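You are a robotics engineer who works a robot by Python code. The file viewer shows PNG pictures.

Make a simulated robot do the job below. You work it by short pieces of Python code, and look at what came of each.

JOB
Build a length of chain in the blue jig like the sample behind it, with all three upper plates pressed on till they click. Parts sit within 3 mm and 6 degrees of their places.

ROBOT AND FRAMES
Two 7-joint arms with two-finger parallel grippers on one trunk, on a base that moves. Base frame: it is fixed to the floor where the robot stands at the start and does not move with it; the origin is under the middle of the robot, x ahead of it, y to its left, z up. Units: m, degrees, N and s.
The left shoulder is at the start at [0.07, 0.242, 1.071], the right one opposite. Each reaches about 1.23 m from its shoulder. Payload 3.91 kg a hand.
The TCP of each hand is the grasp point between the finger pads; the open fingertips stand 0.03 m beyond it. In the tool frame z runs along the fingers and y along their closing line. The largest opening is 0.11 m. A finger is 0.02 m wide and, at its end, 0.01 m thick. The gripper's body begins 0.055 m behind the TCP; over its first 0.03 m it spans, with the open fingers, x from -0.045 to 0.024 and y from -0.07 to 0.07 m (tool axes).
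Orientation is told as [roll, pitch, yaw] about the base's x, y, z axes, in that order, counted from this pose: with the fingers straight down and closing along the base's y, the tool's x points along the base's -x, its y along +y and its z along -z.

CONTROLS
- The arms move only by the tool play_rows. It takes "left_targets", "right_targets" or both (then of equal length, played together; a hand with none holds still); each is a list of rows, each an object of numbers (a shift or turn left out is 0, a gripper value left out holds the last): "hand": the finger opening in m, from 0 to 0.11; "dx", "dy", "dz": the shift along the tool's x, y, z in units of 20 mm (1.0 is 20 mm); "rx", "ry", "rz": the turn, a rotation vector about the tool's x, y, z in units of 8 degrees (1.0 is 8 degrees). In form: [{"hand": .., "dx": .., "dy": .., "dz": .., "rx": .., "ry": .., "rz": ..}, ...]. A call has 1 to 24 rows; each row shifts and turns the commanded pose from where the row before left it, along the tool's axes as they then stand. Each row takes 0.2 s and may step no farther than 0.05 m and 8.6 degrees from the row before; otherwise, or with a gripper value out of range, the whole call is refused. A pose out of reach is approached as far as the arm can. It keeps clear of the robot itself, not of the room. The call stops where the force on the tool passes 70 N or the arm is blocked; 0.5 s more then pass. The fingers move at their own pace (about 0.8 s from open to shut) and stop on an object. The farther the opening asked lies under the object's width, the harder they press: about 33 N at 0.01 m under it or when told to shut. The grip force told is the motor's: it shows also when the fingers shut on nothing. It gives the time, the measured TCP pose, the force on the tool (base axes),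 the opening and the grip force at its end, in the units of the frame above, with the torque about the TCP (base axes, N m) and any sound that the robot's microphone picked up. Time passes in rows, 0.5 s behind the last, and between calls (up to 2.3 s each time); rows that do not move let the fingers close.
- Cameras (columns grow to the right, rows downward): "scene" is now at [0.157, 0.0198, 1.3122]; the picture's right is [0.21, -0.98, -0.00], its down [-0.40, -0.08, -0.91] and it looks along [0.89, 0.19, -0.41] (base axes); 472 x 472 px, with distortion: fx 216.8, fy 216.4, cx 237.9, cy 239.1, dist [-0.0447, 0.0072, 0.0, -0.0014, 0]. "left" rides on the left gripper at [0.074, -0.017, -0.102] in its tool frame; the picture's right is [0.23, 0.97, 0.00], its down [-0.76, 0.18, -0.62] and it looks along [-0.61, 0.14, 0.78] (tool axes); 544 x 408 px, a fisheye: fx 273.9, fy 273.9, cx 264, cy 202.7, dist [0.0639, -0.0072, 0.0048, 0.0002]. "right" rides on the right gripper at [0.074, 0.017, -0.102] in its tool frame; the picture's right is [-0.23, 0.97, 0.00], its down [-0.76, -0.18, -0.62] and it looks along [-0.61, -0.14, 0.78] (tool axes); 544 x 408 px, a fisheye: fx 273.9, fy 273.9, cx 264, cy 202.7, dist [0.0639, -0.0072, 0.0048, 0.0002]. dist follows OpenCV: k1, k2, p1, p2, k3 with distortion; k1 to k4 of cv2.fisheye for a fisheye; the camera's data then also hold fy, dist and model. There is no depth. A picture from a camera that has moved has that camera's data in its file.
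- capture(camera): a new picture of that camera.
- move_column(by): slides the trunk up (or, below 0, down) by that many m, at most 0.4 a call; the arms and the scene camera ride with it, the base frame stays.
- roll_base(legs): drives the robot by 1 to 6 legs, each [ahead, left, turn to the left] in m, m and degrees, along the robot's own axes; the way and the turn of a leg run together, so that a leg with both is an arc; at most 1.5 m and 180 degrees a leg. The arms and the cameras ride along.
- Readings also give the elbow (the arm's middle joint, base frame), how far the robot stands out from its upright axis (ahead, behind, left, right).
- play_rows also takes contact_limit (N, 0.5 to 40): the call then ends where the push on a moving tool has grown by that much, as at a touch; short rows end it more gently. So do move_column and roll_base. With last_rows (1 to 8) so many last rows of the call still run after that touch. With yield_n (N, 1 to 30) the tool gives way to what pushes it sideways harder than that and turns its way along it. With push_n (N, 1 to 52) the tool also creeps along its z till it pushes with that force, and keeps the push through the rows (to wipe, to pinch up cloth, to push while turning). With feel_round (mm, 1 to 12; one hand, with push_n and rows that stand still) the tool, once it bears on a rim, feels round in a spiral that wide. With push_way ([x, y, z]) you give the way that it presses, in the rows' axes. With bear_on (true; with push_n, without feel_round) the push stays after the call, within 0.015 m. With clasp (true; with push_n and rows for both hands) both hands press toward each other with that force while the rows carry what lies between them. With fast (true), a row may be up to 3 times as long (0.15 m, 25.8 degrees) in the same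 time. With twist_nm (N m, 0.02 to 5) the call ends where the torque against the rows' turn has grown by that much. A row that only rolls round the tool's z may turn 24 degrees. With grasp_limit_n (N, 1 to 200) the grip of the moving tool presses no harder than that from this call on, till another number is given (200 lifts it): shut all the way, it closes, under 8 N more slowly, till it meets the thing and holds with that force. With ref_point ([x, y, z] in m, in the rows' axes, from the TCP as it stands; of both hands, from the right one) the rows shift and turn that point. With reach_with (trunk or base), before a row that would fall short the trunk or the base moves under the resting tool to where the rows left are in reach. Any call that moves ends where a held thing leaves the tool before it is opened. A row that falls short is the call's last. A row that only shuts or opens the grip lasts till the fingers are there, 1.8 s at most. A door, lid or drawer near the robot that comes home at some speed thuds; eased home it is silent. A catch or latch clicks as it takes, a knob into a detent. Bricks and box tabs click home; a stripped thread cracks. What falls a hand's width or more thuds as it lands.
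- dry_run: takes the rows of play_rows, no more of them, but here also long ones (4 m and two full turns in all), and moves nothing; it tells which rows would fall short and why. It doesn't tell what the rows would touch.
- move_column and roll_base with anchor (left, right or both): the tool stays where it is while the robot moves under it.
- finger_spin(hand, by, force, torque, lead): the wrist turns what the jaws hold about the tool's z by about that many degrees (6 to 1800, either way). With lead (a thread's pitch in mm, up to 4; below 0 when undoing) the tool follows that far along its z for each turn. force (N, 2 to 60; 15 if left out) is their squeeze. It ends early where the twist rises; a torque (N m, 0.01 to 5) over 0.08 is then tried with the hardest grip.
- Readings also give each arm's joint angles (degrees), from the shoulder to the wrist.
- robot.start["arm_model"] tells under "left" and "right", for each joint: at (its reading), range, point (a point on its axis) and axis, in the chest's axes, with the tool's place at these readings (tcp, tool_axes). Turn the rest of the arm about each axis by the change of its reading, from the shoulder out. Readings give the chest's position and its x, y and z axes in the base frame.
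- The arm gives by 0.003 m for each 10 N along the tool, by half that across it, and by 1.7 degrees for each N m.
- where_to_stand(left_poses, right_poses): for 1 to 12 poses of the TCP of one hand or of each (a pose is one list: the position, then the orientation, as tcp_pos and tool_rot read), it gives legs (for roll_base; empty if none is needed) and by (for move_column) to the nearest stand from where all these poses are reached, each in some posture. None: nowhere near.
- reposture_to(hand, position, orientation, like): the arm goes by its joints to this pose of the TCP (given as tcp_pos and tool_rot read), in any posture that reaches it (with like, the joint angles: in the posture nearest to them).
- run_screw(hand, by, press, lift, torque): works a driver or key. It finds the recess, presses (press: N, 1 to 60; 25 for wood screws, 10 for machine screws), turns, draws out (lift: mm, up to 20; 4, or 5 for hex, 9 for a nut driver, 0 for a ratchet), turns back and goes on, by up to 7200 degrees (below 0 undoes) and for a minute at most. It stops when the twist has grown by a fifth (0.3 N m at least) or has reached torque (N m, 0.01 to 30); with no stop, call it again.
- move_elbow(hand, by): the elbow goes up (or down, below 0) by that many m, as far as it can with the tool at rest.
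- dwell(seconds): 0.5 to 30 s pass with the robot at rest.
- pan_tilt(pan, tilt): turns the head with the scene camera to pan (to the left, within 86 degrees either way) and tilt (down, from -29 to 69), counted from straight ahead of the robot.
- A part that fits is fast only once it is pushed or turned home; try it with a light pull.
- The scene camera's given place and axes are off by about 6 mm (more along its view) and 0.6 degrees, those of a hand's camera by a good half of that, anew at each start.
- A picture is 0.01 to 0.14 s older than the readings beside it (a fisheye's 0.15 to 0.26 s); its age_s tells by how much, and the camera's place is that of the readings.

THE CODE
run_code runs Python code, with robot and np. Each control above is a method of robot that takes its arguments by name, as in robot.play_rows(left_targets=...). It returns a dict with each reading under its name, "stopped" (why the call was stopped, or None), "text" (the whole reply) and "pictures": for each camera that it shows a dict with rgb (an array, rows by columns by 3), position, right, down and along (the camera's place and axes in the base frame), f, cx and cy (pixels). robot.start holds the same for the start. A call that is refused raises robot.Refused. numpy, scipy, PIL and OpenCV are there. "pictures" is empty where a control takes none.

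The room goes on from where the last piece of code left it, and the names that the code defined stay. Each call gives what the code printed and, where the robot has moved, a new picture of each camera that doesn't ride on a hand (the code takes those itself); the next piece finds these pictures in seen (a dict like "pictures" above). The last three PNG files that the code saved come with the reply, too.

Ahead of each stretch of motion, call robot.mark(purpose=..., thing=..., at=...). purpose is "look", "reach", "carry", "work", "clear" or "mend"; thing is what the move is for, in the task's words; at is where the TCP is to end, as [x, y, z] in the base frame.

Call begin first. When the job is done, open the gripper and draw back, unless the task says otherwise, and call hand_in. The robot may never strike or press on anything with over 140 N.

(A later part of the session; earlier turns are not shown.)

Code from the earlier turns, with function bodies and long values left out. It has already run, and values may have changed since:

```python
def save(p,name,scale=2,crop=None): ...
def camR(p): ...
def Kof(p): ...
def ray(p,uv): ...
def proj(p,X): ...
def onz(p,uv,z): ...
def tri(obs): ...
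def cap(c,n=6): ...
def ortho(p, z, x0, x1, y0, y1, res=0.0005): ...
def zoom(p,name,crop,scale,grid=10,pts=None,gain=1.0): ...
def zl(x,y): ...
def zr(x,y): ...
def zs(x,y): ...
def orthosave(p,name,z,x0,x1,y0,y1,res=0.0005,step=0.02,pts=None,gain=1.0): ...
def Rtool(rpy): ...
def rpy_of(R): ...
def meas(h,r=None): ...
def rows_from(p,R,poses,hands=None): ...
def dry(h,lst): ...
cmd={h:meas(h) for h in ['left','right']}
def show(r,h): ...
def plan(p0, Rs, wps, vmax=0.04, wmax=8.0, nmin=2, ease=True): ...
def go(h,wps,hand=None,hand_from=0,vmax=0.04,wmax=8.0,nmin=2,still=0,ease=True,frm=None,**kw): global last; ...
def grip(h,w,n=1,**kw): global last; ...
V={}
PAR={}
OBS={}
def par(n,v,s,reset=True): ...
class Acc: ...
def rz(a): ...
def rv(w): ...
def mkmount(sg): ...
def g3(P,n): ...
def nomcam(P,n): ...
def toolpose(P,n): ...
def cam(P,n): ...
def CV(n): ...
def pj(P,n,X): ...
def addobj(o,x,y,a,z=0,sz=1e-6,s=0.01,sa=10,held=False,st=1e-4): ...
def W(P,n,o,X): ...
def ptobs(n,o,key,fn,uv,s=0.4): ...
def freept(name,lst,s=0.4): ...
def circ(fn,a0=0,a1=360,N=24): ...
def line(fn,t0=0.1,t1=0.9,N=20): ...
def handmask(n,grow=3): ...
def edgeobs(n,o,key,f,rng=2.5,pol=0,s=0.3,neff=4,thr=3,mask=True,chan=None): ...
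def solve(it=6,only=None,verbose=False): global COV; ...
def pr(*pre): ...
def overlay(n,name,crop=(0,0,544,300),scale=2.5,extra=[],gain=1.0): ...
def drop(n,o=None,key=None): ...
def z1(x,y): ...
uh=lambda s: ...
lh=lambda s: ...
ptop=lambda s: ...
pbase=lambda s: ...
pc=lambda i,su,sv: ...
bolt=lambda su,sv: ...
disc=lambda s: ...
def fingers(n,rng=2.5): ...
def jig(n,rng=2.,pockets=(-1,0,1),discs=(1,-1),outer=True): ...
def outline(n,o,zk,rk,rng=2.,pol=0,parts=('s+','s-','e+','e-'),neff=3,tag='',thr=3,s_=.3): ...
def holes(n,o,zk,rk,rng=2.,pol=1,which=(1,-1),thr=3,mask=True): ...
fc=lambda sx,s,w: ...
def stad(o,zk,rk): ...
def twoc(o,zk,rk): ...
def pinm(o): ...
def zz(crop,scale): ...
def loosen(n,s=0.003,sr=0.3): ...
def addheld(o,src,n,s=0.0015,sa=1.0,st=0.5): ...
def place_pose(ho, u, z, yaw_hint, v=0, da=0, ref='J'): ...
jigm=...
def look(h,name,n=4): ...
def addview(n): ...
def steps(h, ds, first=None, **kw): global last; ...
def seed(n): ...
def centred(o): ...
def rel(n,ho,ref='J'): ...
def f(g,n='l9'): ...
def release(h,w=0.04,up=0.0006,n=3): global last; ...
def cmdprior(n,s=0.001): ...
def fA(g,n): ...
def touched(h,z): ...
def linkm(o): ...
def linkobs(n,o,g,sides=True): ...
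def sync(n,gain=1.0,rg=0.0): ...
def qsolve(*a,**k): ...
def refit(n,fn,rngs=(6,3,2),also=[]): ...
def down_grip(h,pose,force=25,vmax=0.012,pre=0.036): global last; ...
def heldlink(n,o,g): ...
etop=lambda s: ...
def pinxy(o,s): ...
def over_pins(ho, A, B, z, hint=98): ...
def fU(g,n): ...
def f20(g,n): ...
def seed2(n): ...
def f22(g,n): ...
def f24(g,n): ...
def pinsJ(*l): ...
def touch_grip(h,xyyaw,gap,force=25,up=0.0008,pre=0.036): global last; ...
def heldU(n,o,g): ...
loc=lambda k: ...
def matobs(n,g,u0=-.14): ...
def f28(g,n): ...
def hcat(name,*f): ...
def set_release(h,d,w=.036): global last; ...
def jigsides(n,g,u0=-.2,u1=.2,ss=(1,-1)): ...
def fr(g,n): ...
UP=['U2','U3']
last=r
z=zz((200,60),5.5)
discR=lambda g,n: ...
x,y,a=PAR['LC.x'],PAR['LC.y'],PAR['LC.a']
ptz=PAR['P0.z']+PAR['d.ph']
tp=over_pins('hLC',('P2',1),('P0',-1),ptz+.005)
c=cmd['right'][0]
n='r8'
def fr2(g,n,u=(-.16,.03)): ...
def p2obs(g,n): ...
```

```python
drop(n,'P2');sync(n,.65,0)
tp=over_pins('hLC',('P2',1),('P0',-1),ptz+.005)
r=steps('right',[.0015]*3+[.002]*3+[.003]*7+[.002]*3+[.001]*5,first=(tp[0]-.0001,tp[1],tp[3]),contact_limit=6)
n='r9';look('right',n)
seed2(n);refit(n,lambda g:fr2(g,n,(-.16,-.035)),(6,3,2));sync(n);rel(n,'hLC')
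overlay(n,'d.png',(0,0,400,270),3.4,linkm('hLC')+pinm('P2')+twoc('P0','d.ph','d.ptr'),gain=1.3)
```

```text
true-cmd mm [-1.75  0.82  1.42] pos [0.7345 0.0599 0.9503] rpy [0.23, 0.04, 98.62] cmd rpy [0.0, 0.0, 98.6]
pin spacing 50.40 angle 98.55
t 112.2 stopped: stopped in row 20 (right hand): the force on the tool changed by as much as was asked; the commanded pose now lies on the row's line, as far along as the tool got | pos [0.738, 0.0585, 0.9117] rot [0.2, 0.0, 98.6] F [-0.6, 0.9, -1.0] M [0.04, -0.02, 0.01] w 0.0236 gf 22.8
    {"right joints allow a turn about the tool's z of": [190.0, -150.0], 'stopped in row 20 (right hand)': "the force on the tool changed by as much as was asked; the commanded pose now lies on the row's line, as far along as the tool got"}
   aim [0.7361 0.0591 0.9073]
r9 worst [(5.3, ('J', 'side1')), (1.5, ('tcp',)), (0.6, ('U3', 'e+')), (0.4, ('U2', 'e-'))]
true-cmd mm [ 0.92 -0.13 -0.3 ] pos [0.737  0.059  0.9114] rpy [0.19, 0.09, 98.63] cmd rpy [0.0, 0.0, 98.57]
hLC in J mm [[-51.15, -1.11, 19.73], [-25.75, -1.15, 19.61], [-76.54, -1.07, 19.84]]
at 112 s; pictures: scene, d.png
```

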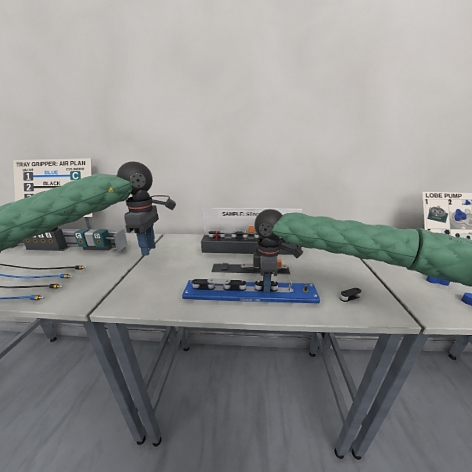

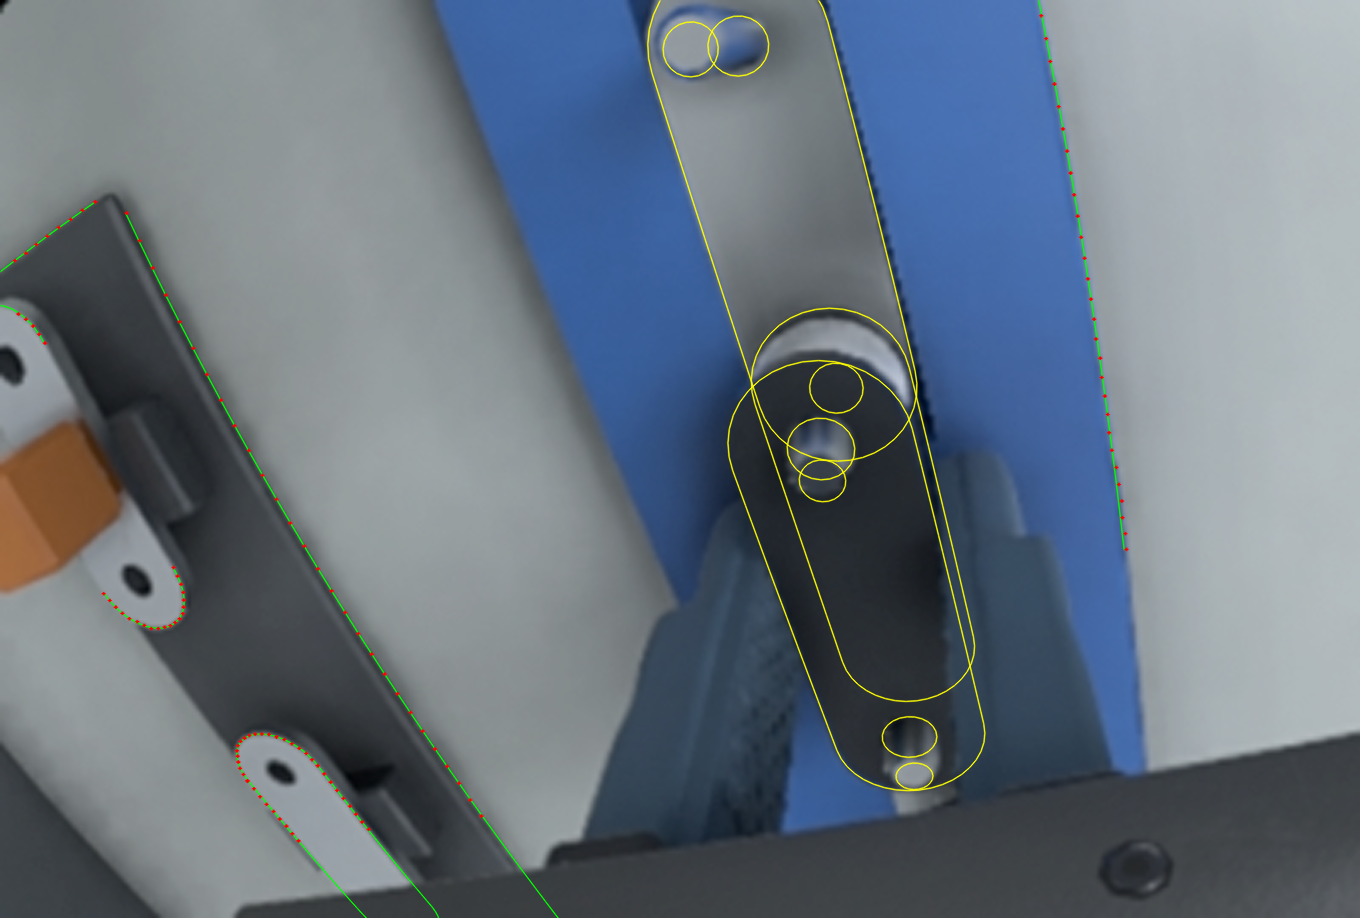

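```python
robot.mark(purpose='clear',thing='third roller link',at=list(map(float,cmd['right'][0]+[0,0,.04])))
release('right',w=.042,n=2,up=0)
x,y,a=PAR['LD.x'],PAR['LD.y'],PAR['LD.a']
robot.mark(purpose='reach',thing='fourth roller link',at=[x,y,0.891])
c=cmd['right'][0]
r=go('right',[(c[0],c[1],0.943,98.6),(c[0]+.003,c[1]-.028,0.962,101),(x-.003,y+.022,0.948,a-2),(x,y,0.921,a)],vmax=0.035,still=2)
n='r10';look('right',n);seed(n);cmdprior(n)
refit(n,lambda g:linkobs(n,'LD',g),(7,4,2),['LD.']);pr('LD.');sync(n,0)
overlay(n,'d.png',(0,0,544,300),2.6,linkm('LD')+jigm,gain=1.3)
```

```text
t 113.0 stopped: None | pos [0.7383, 0.058, 0.9112] rot [0.3, 0.1, 98.6] F [-0.3, -0.2, 0.4] M [-0.02, 0.0, -0.01] w 0.0417 gf 0.1
    {'left_mean force': [0.22, -0.18, 0.14], 'right_mean force': [-0.09, -0.13, -0.21], "right joints allow a turn about the tool's z of": [190.0, -150.0]}
t 115.7 stopped: None | pos [0.7692, -0.2092, 0.9236] rot [0.1, -0.1, 120.4] F [-0.1, 0.7, -0.4] M [-0.04, 0.01, 0.01] w 0.0417 gf 0.1
    {'left_mean force': [-0.31, 0.18, -0.15], 'right_mean force': [0.07, -0.33, -0.16], "right joints allow a turn about the tool's z of": [230.0, -100.0]}
    rows 13 aim [ 0.7689 -0.2082  0.921 ] [  0.     0.   120.29]
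r10 worst [(5.8, ('cmd',)), (1.9, ('LD', 'e+')), (1.5, ('tcp',)), (0.8, ('LD', 'bot'))]
LD.x 769.33(0.41)  LD.y -208.10(0.37)  LD.a 120.91(0.29)  LD.z -0.00(0.00)
true-cmd mm [-0.4  -1.05  2.13] pos [ 0.7685 -0.2092  0.9231] rpy [0.11, 0.02, 120.41] cmd rpy [0.0, 0.0, 120.29]
at 116 s; pictures: scene, d.png
```

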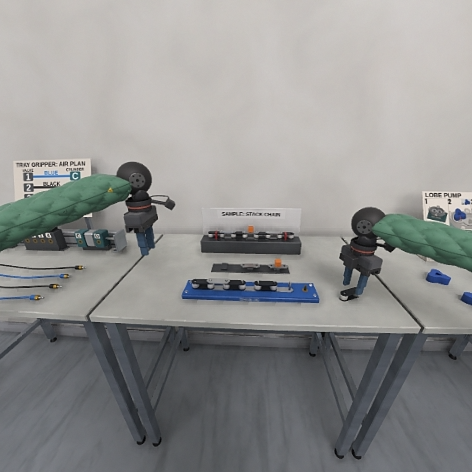

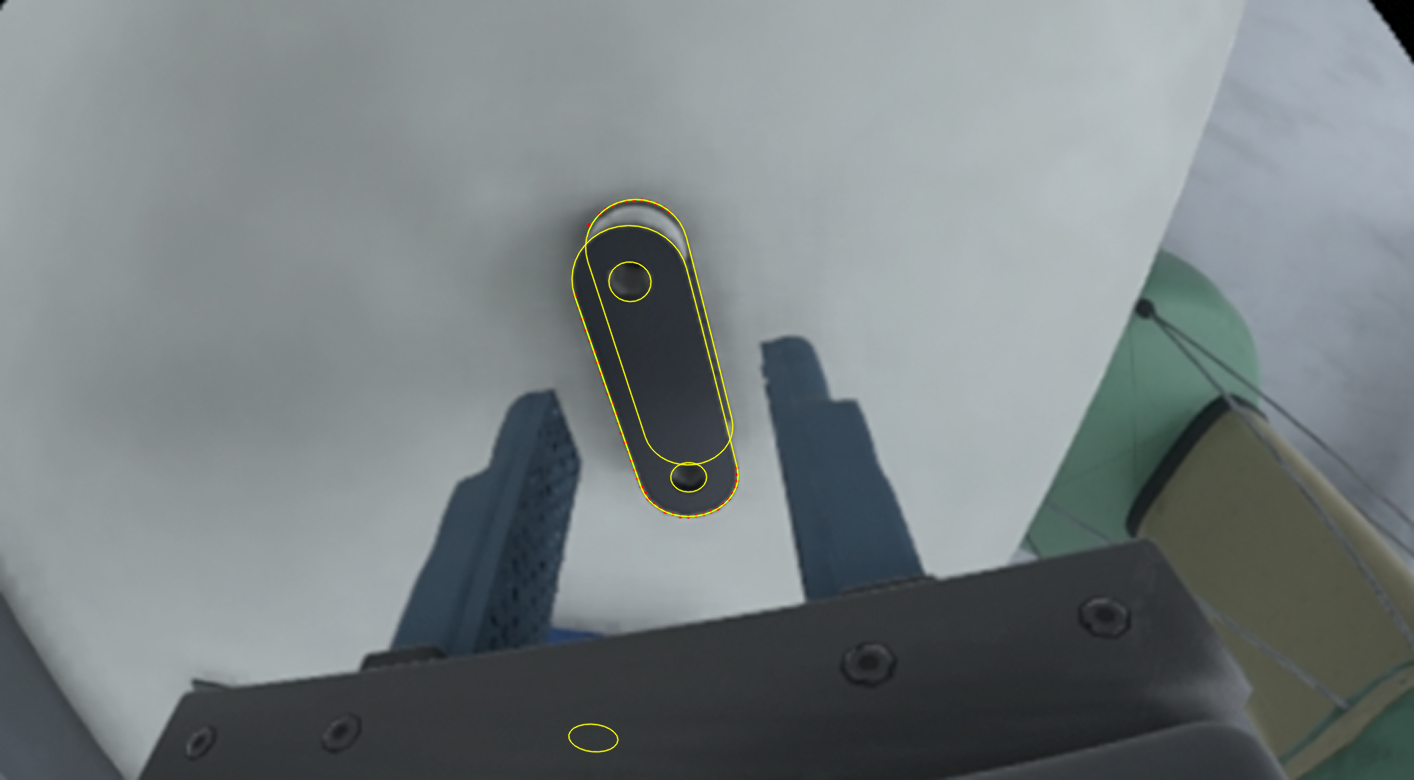

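```python
def sync3(n,gxy,gz):
    h=V[n]['hand'];t,R=toolpose(PAR,n);d=t-cmd[h][0];print('true-cmd',np.round(d*1000,2));cmd[h]=(cmd[h][0]+d*[gxy,gxy,gz],cmd[h][1])
sync3(n,.4,.8)
x,y,a=PAR['LD.x'],PAR['LD.y'],PAR['LD.a']
down_grip('right',(x,y,PAR['zt']+PAR['d.fz']+.0013,a),vmax=.012)
n='r11';look('right',n);seed(n);cmdprior(n)
addheld('hLD','LD',n);centred('hLD')
OBS[(n,'hLD','same')]=lambda P:np.array([((W(P,'r11','hLD',[0,0,0])-W(P,'r11','LD',[0,0,0]))@rz(P['LD.a']))[0,0]/.0003])
refit(n,lambda g:heldlink(n,'hLD',g),(4,2,2),['hLD.']);pr('hLD.');sync(n,.4)
overlay(n,'c.png',(200,60,320,245),6,linkm('hLD'),gain=1.8)
assert abs(last['right_grip_width']-.0237)<.001
tp=over_pins('hLD',('J',-1),('P2',-1),ptz+.005);print(tp)
robot.mark(purpose='carry',thing='fourth roller link, onto the right end pin and the right lower plate',at=[float(tp[0]),float(tp[1]),0.910])
c=cmd['right'][0]
r=go('right',[(c[0],c[1]+.002,0.928,a-.5),(c[0]-.004,c[1]+.035,0.96,a-5),(tp[0]+.001,tp[1]-.012,0.963,100),(tp[0],tp[1],tp[2],tp[3])],vmax=0.027,still=3)
n='r12';look('right',n);seed(n)
overlay(n,'d.png',(0,0,400,270),3.5,linkm('hLD')+pinm('P2')+jigm[:4]+jigm[-1:]+stad('U3','d.uh','d.R'),gain=1.3)
```

```text
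true-cmd [-0.4  -1.05  2.13]
t 118.0 stopped: None | pos [0.7691, -0.208, 0.8908] rot [0.1, 0.2, 121.0] F [0.1, 0.9, 0.2] M [0.0, 0.03, 0.02] w 0.0237 gf 23.1
    {'left_mean force': [-0.06, 0.04, -0.1], 'right_mean force': [0.11, 0.0, 1.12], "right joints allow a turn about the tool's z of": [230.0, -100.0]}
r11 worst [(1.0, ('hLD', 'bot')), (0.9, ('hLD', 'far')), (0.7, ('hLD', 'near')), (0.6, ('cmd',))]
hLD.x -0.16(0.20)  hLD.y 0.01(0.14)  hLD.a 0.00(0.19)  hLD.z -30.09(0.30)  hLD.tu -0.08(0.39)  hLD.tv -0.07(0.41)
true-cmd mm [-0.12  0.22 -0.75] pos [ 0.7692 -0.2079  0.8902] rpy [0.15, 0.2, 121.01] cmd rpy [0.0, 0.0, 120.91]
pin spacing 50.92 angle 98.61
[ 7.50994526e-01 -4.02992053e-02  9.47289097e-01  9.86050493e+01]
t 120.6 stopped: None | pos [0.7523, -0.0426, 0.9461] rot [-0.2, -0.1, 98.8] F [-0.1, -1.0, -1.5] M [-0.01, 0.01, 0.02] w 0.0237 gf 22.6
    {'left_mean force': [-0.19, -0.05, -0.01], 'right_mean force': [-0.23, 0.26, -1.09], "right joints allow a turn about the tool's z of": [200.0, -140.0]}
    rows 13 aim [ 0.751  -0.0403  0.9473] [ 0.    0.   98.61]
at 121 s; pictures: scene, c.png, d.png
```

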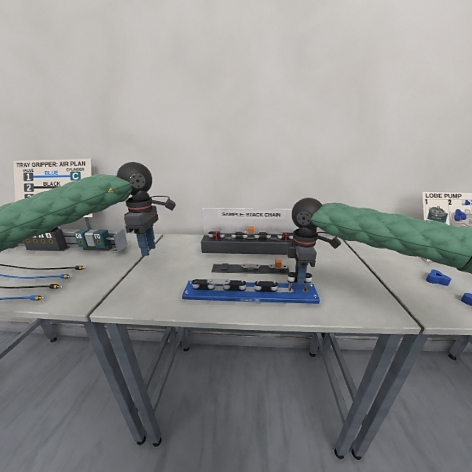

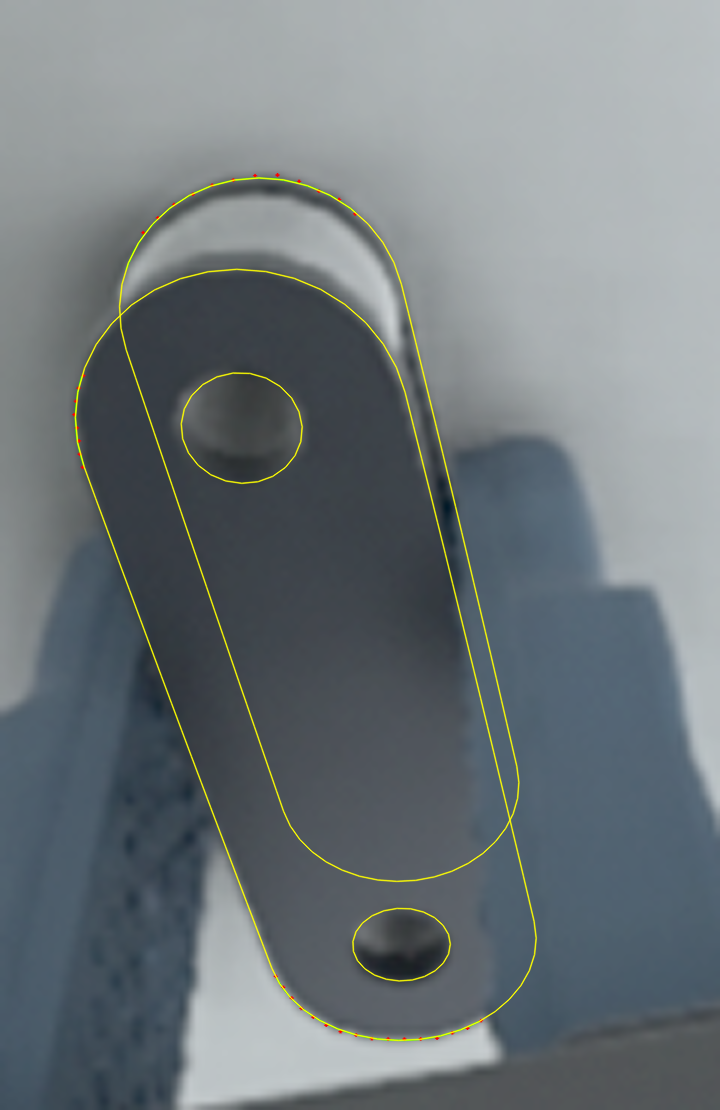

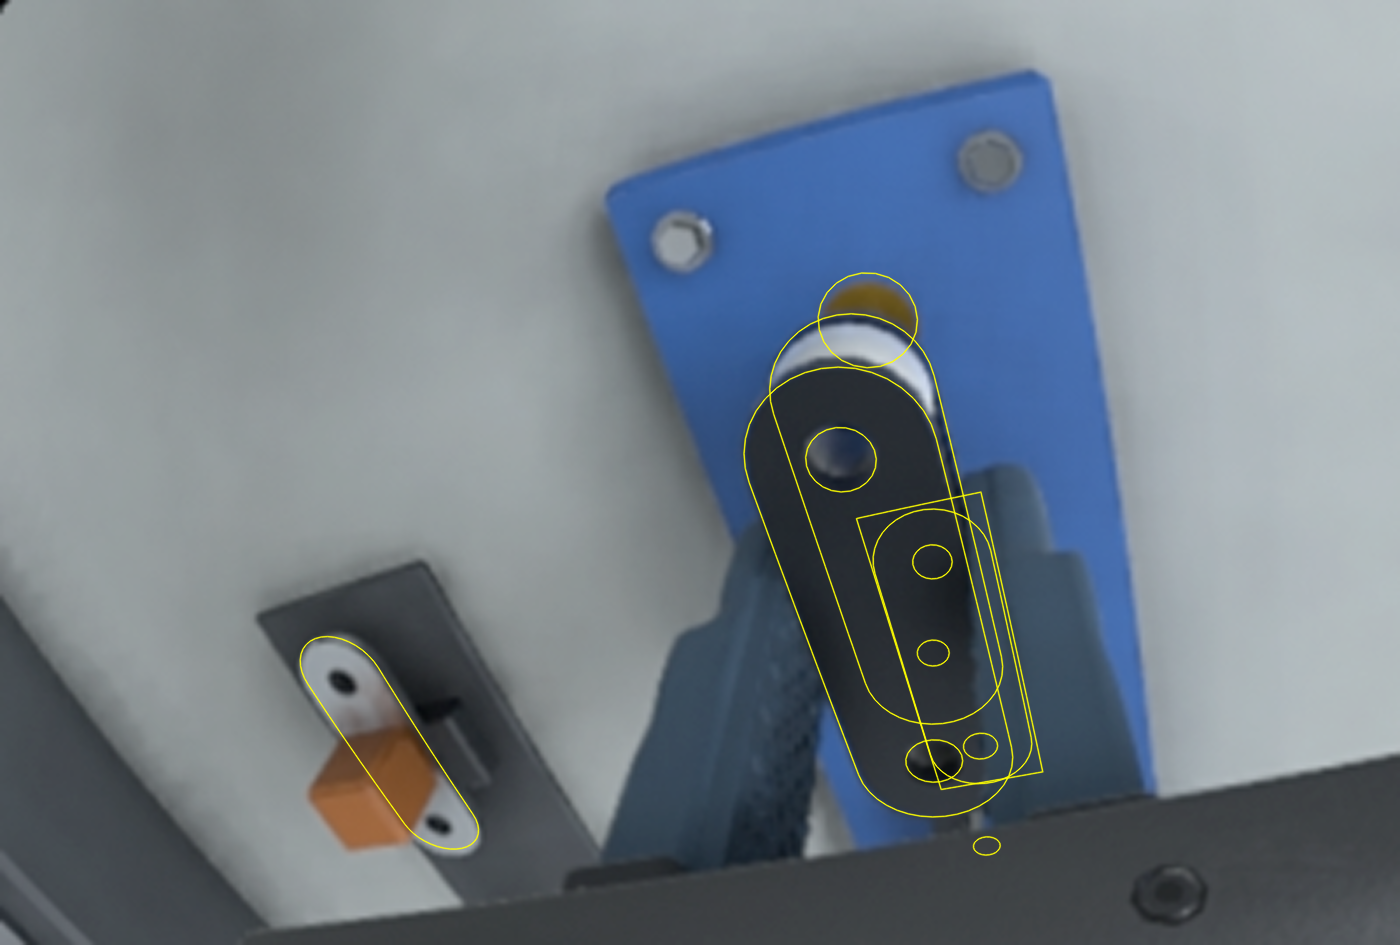

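```python
def fr3(g,n,disc=True):
    fr2(g,n,(-.205,-.05))
    if disc: edgeobs(n,'J','disc-1',circ(lambda P:(-3.5*P['d.p'],0,P['d.jh']+P['d.dh'],P['d.dr']),115,215,14),g,pol=1,chan=[-.5,0,.5],thr=10,neff=4)
refit(n,lambda g:fr3(g,n),(5,3,2));sync(n,0);rel(n,'hLD');pinsJ(('P2',-1),('J',-1))
overlay(n,'d.png',(0,0,400,270),3.5,linkm('hLD'),gain=1.3)
```

```text
r12 worst [(1.8, ('tcp',)), (1.8, ('U3', 'e+')), (1.7, ('U3', 'e-')), (1.4, ('J', 'side1'))]
true-cmd mm [ 0.17 -1.32 -1.01] pos [ 0.7512 -0.0416  0.9463] rpy [-0.23, -0.1, 98.75] cmd rpy [0.0, 0.0, 98.61]
hLD in J mm [[-153.58, -0.14, 56.13], [-128.18, -0.11, 56.2], [-178.97, -0.16, 56.06]]
P2 -1 [-1.2683e+02 -9.0000e-02]
J -1 [-177.76    0.  ]
at 121 s; pictures: d.png
```

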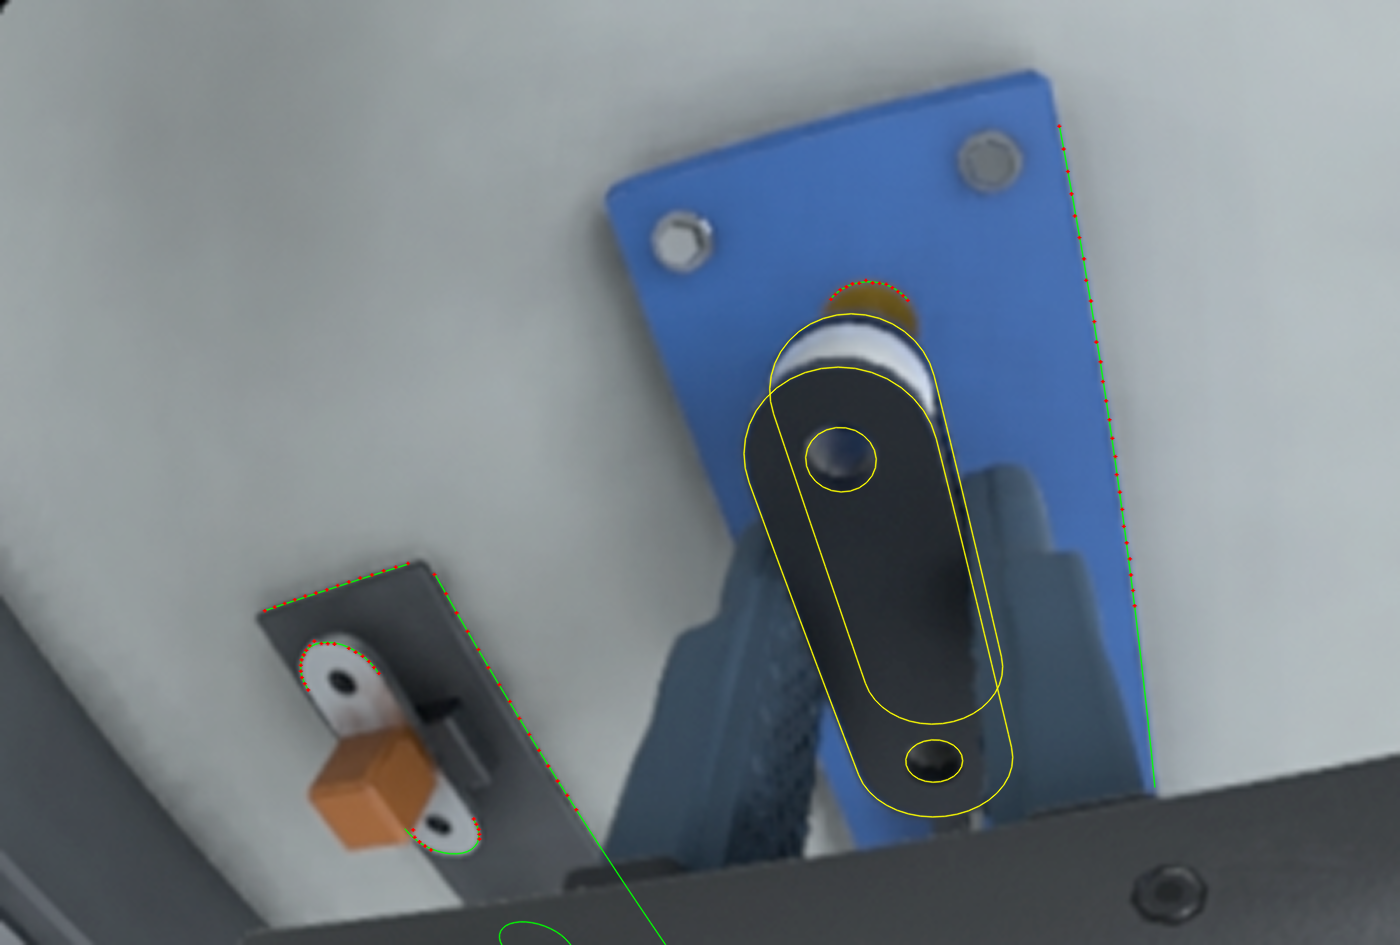

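```python
sync3(n,.6,.8)
r=steps('right',[.001,.001,.0015]+[.002]*3+[.003]*7+[.002]*2+[.001]*6,first=(tp[0],tp[1],tp[3]),contact_limit=6)
n='r13';look('right',n)
seed2(n);refit(n,lambda g:fr3(g,n,False),(6,3,2));sync(n);rel(n,'hLD')
overlay(n,'d.png',(0,0,400,270),3.4,linkm('hLD')+twoc('P2','d.ph','d.ptr'),gain=1.3)
```

```text
true-cmd [ 0.17 -1.32 -1.01]
t 125.2 stopped: stopped in row 20 (right hand): the force on the tool changed by as much as was asked; the commanded pose now lies on the row's line, as far along as the tool got | pos [0.7514, -0.0408, 0.91] rot [-0.2, -0.1, 98.8] F [0.5, 0.8, -0.6] M [0.03, 0.02, -0.03] w 0.0237 gf 22.9
    {"right joints allow a turn about the tool's z of": [200.0, -140.0], 'stopped in row 20 (right hand)': "the force on the tool changed by as much as was asked; the commanded pose now lies on the row's line, as far along as the tool got"}
   aim [ 0.751  -0.0403  0.906 ]
r13 worst [(5.6, ('U3', 'e-')), (2.6, ('tcp',)), (1.6, ('M', 'end2')), (1.3, ('J', 'side1'))]
true-cmd mm [ 0.16  0.82 -0.21] pos [ 0.7512 -0.0395  0.9098] rpy [-0.09, -0.03, 98.75] cmd rpy [0.0, 0.0, 98.61]
hLD in J mm [[-151.5, -0.37, 19.63], [-126.11, -0.35, 19.67], [-176.89, -0.4, 19.59]]
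at 125 s; pictures: scene, d.png
```

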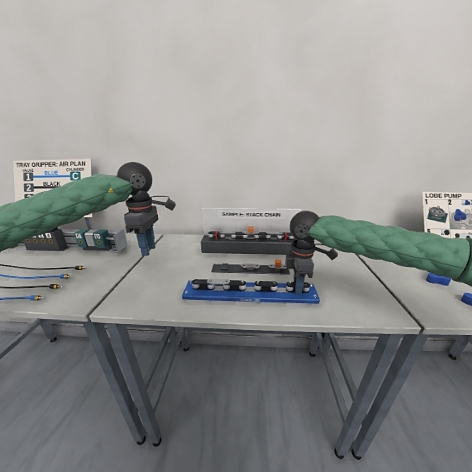

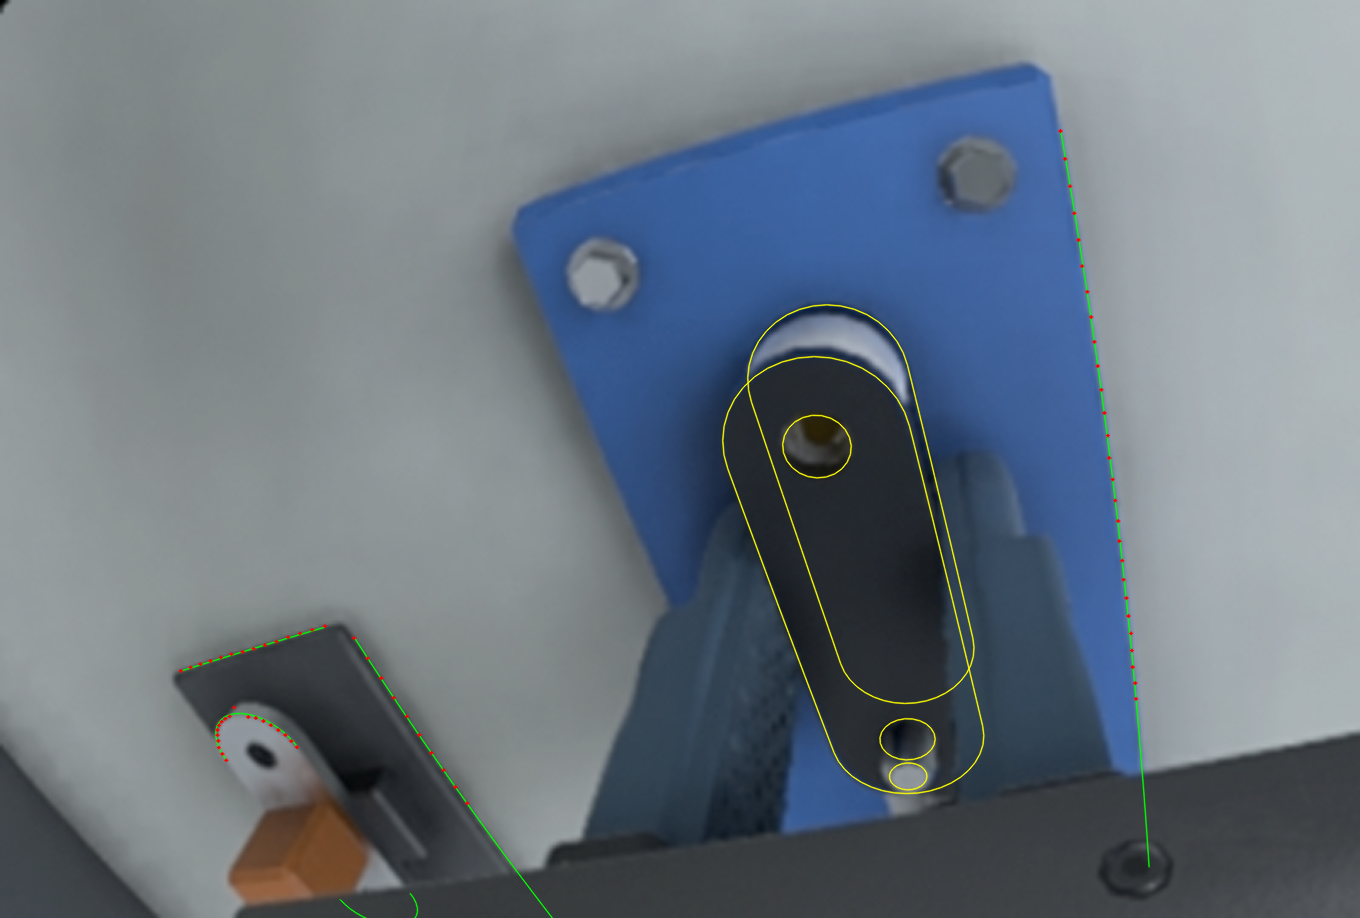

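```python
robot.mark(purpose='clear',thing='fourth roller link',at=list(map(float,cmd['right'][0]+[0,0,.04])))
release('right',w=.04,n=2,up=0)
x,y,a=PAR['U3.x'],PAR['U3.y'],PAR['U3.a']
robot.mark(purpose='reach',thing='upper plate with the orange block',at=[x,y,0.904])
c=cmd['right'][0]
r=go('right',[(c[0],c[1],0.942,98.6),(c[0]+.018,c[1]+.009,0.959,98.4),(x-.012,y-.006,0.955,a),(x,y,0.935,a),(x,y,0.914,a)],vmax=0.028,still=3)
n='r14';look('right',n);seed(n)
refit(n,lambda g:(holes(n,'U3','d.uh','d.uhr',rng=g,which=(-1,)),outline(n,'U3','d.uh','d.R',pol=-1,parts=('e-',),rng=g)),(5,3,2));sync(n,0)
overlay(n,'d.png',(0,0,544,300),2.6,stad('U3','d.uh','d.R')+twoc('P2','d.ph','d.ptr')+twoc('P0','d.ph','d.ptr'),gain=1.3)
zoom(V[n],'c.png',(190,60,330,245),6,gain=1.5)
```

```text
t 125.9 stopped: None | pos [0.7501, -0.0399, 0.9099] rot [-0.1, 0.0, 98.8] F [-0.4, 0.0, 0.4] M [-0.01, 0.0, -0.03] w 0.0399 gf 0.0
    {'left_mean force': [0.04, 0.2, 0.14], 'right_mean force': [0.2, 0.11, 0.08], "right joints allow a turn about the tool's z of": [200.0, -140.0]}
t 128.6 stopped: None | pos [0.8922, 0.0299, 0.9159] rot [0.0, 0.0, 97.2] F [-0.5, 0.1, -0.7] M [-0.04, -0.02, 0.0] w 0.0399 gf 0.1
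    {'left_mean force': [-0.09, 0.14, 0.17], 'right_mean force': [-0.19, -0.33, 0.19], "right joints allow a turn about the tool's z of": [210.0, -130.0]}
    rows 13 aim [0.8927 0.0281 0.914 ] [ 0.   0.  97.1]
r14 worst [(6.0, ('U3', 'e-')), (1.7, ('tcp',)), (1.2, ('U3', 'H-1'))]
true-cmd mm [-0.23  0.75  1.04] pos [0.8924 0.0289 0.915 ] rpy [-0.02, 0.01, 97.27] cmd rpy [0.0, 0.0, 97.1]
at 129 s; pictures: scene, d.png, c.png
```

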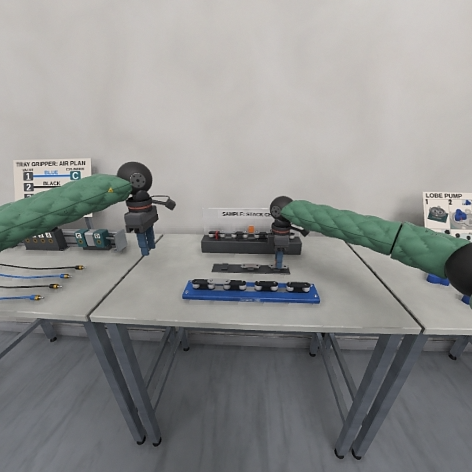

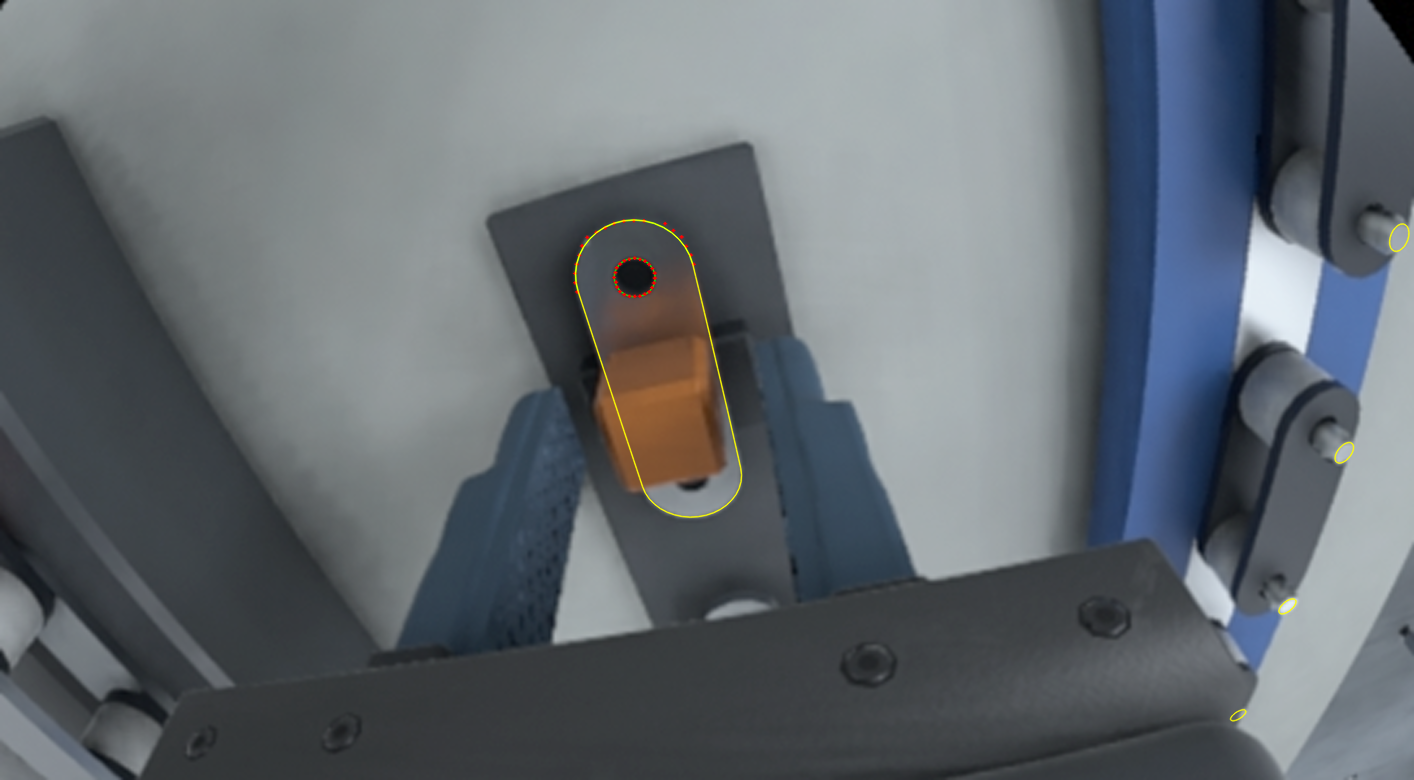

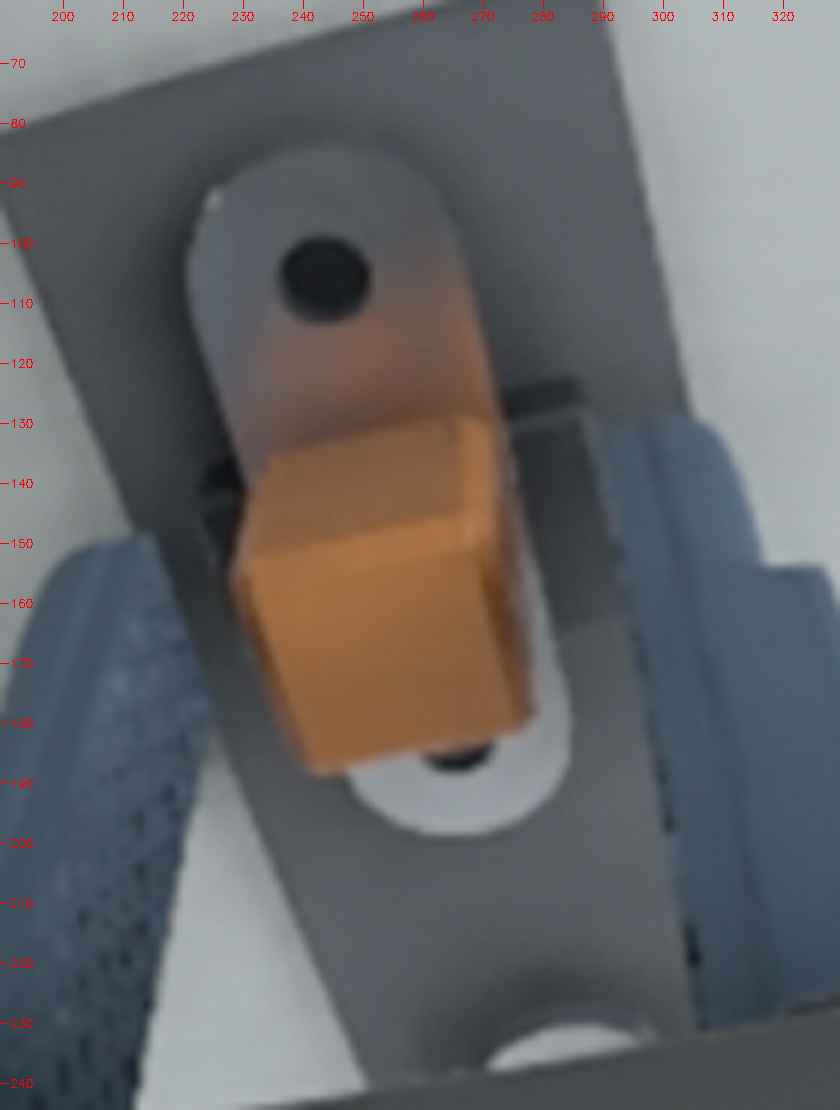

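```python
def matR(g,n,u1=-.03):
    edgeobs(n,'M','near',line(lambda P:([u1,P['m.vn'],P['m.z']],[-.145,P['m.vn'],P['m.z']]),0,1,40),g,pol=1,neff=4,thr=10,s=.5)
    edgeobs(n,'M','far',line(lambda P:([-.145,P['m.vf'],P['m.z']],[u1,P['m.vf'],P['m.z']]),0,1,40),g,pol=1,neff=4,thr=10,s=.5)
    edgeobs(n,'M','end2',line(lambda P:([P['m.u2'],P['m.vn'],P['m.z']],[P['m.u2'],P['m.vf'],P['m.z']]),.08,.92,14),g,pol=1,neff=3,thr=12,s=.5)
def u3obs(g,n,o):
    holes(n,o,'d.uh','d.uhr',rng=g,which=(-1,),mask=False)
    edgeobs(n,o,'e+',circ(lambda P:(P['d.p']/2,0,P['d.uh'],P['d.R']),-50,25,14),g,pol=-1,neff=4,mask=False)
drop(n,'U3','e-')
for m in('r12','r13'): drop(m,'U3','e-')
refit(n,lambda g:(matR(g,n),u3obs(g,n,'U3')),(3,2),['U3.']);solve(2);pr('U3.');sync3(n,.4,.8)
x,y,a=PAR['U3.x'],PAR['U3.y'],PAR['U3.a']
gap=cmd['right'][0][2]-PAR['d.fz']-PAR['zt']-PAR['d.ub'];print(gap)
touch_grip('right',(x,y,a),gap,force=200,pre=.03)
n='r15';look('right',n);seed(n);cmdprior(n)
UP=['U2']
refit(n,lambda g:matR(g,n),(4,2,2));sync(n,.5,0)
addheld('hU3','U3',n);centred('hU3')
refit(n,lambda g:u3obs(g,n,'hU3'),(3,2,2),['hU3.']);pr('hU3.')
overlay(n,'d.png',(0,0,544,300),2.6,twoc('P2','d.ph','d.ptr')+twoc('P0','d.ph','d.ptr')+stad('hU3','d.uh','d.R'),gain=1.3)
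overlay(n,'c.png',(200,60,320,245),6,stad('hU3','d.uh','d.R'),gain=1.5)
```

```text
r14 worst [(1.9, ('tcp',)), (1.2, ('U3', 'H-1')), (0.6, ('U3', 'e+')), (0.6, ('M', 'near'))]
cost 846.7 groups 665 worst [(7.7, ('l29', 'J', 'side1')), (7.7, ('l0', 'LC', 'h-')), (7.1, ('l5', 'tcp')), (6.5, ('l28', 'J', 'side1')), (6.5, ('l0', 'LB', 'h+')), (6.1, ('r1', 'PC', 'H-1'))]
U3.x 892.85(0.22)  U3.y 28.10(0.23)  U3.a 97.11(0.22)  U3.z 0.00(0.00)
true-cmd [-0.06  0.73  0.82]
0.01178006016401886
t 131.2 stopped: None | pos [0.894, 0.0281, 0.9039] rot [0.1, 0.1, 97.2] F [0.6, -0.2, 0.2] M [-0.02, -0.02, 0.02] w 0.023 gf 33.1
    {"right joints allow a turn about the tool's z of": [210.0, -130.0], 'a touch in row 7; it went on from row 11': ''}
r15 worst [(1.7, ('tcp',)), (0.3, ('cmd',)), (0.2, ('M', 'near')), (0.2, ('M', 'end2'))]
true-cmd mm [0.02 0.54 0.15] pos [0.8929 0.0286 0.9038] rpy [0.18, 0.06, 97.24] cmd rpy [0.0, 0.0, 97.11]
r15 worst [(1.8, ('hU3', 'H-1')), (1.8, ('tcp',)), (0.8, ('hU3', 'e+')), (0.3, ('cmd',))]
hU3.x -0.19(0.27)  hU3.y 0.01(0.14)  hU3.a 0.03(0.23)  hU3.z -43.55(0.40)  hU3.tu -0.02(0.44)  hU3.tv -0.35(0.32)
at 131 s; pictures: scene, d.png, c.png
```

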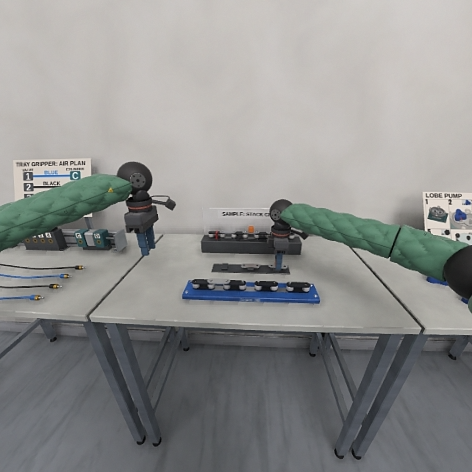

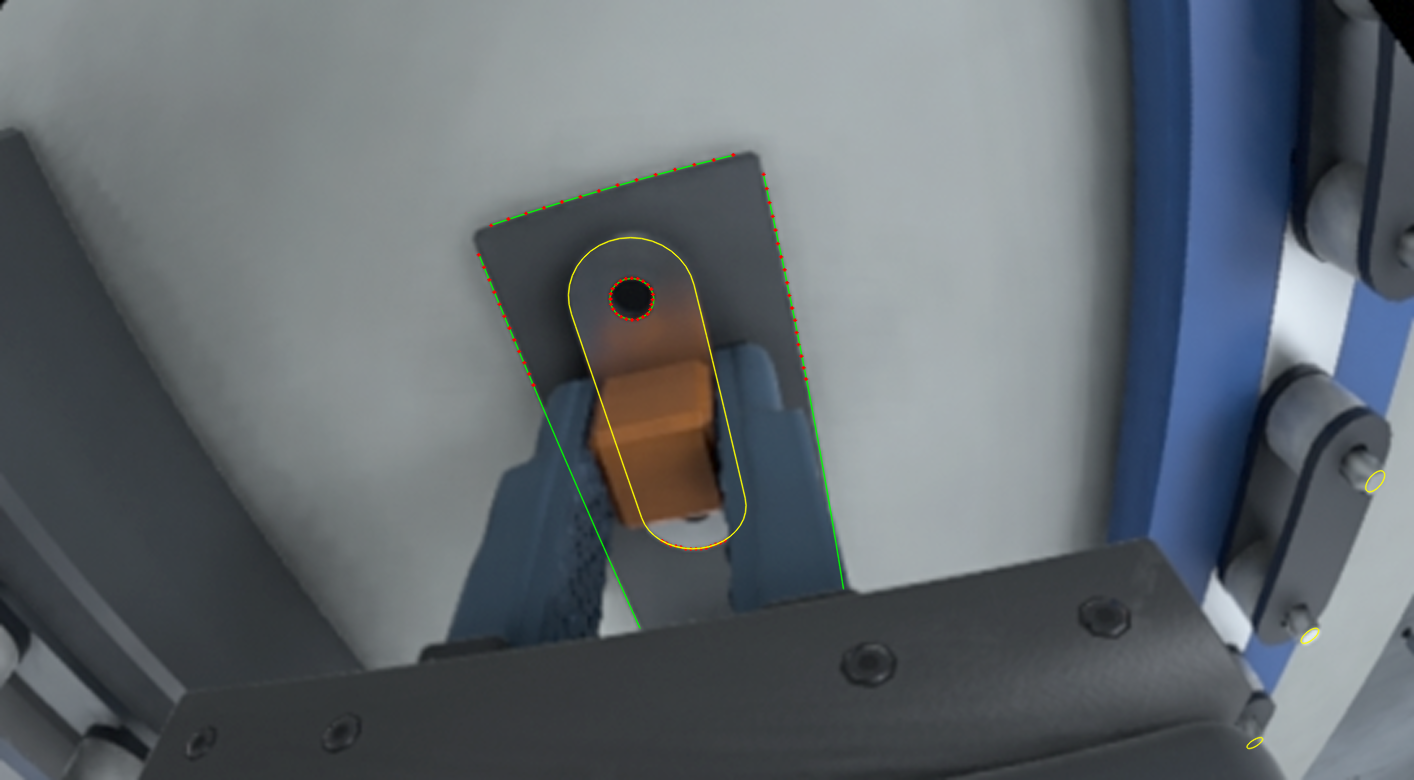

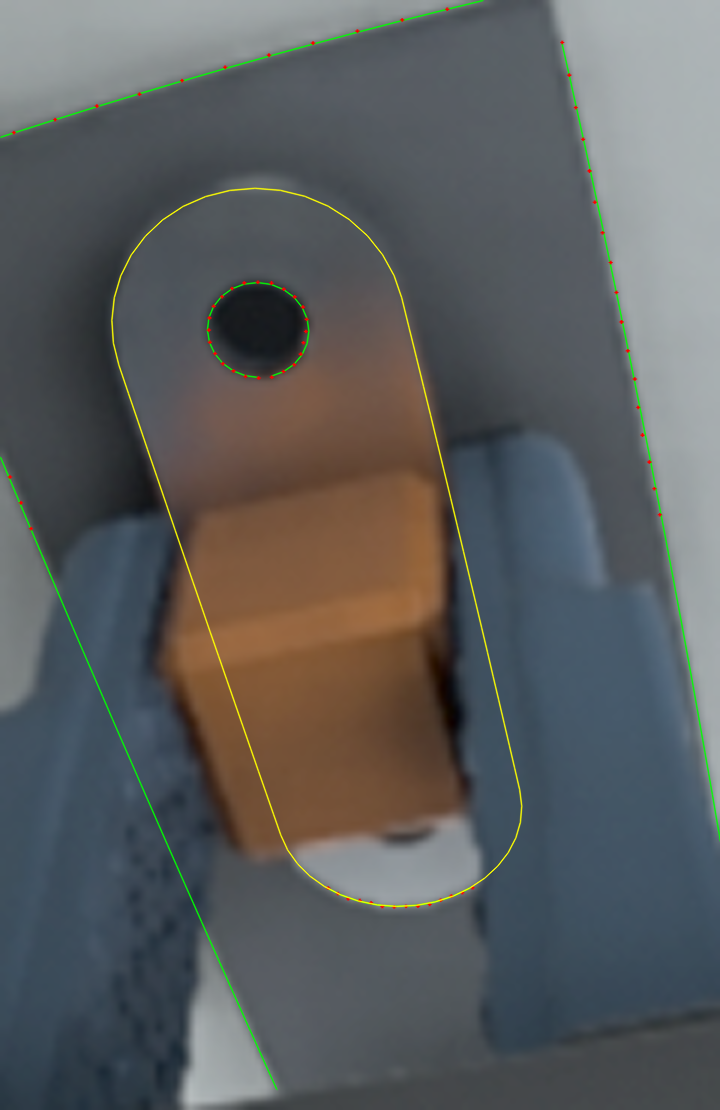

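```python
ptz=PAR['P0.z']+PAR['d.ph']
tp=over_pins('hU3',('P0',-1),('P0',1),ptz+.004-PAR['d.ub']);print(tp)
robot.mark(purpose='carry',thing='upper plate with the orange block, onto the pins of the middle lower plate',at=[float(tp[0]),float(tp[1]),0.934])
c=cmd['right'][0]
r=go('right',[(c[0]-.002,c[1]+.001,0.93,a),(c[0]-.04,c[1]+.02,0.957,97.5),(tp[0]+.012,tp[1]-.006,0.96,98.9),(tp[0],tp[1],tp[2],tp[3]-.1)],vmax=0.022,still=3)
n='r16';look('right',n);seed(n)
def fr4(g,n): fr2(g,n,(-.11,-.04));drop(n,'M','end2')
refit(n,lambda g:fr4(g,n),(5,3,2));sync(n,0);rel(n,'hU3');pinsJ(('P0',1),('P0',-1))
overlay(n,'d.png',(0,0,400,270),3.4,stad('hU3','d.uh','d.R')+twoc('hU3','d.uh','d.uhr')+twoc('P0','d.ph','d.ptr')+twoc('P2','d.ph','d.ptr'),gain=1.3)
```

```text
pin spacing 50.80 angle 99.06
[ 0.72833652  0.11001036  0.946417   99.03493792]
t 134.3 stopped: None | pos [0.7291, 0.1082, 0.9471] rot [0.0, -0.1, 98.8] F [0.2, 0.1, -1.1] M [-0.01, -0.03, -0.06] w 0.023 gf 33.1
    {'left_mean force': [0.01, 0.22, -0.1], 'right_mean force': [-0.03, -0.21, -0.85], "right joints allow a turn about the tool's z of": [190.0, -150.0]}
    rows 15 aim [0.7283 0.11   0.9464] [ 0.    0.   98.93]
r16 worst [(5.5, ('J', 'side1')), (2.4, ('tcp',)), (0.9, ('M', 'near')), (0.8, ('U2', 's-'))]
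true-cmd mm [ 0.86 -0.34  0.22] pos [0.7292 0.1097 0.9466] rpy [-0.02, -0.02, 98.86] cmd rpy [0.0, 0.0, 98.93]
hU3 in J mm [[-0.7, -1.15, 43.07], [24.7, -1.07, 43.23], [-26.11, -1.22, 42.91]]
P0 1 [25.15 -0.18]
P0 -1 [-25.65  -0.49]
at 134 s; pictures: scene, d.png
```

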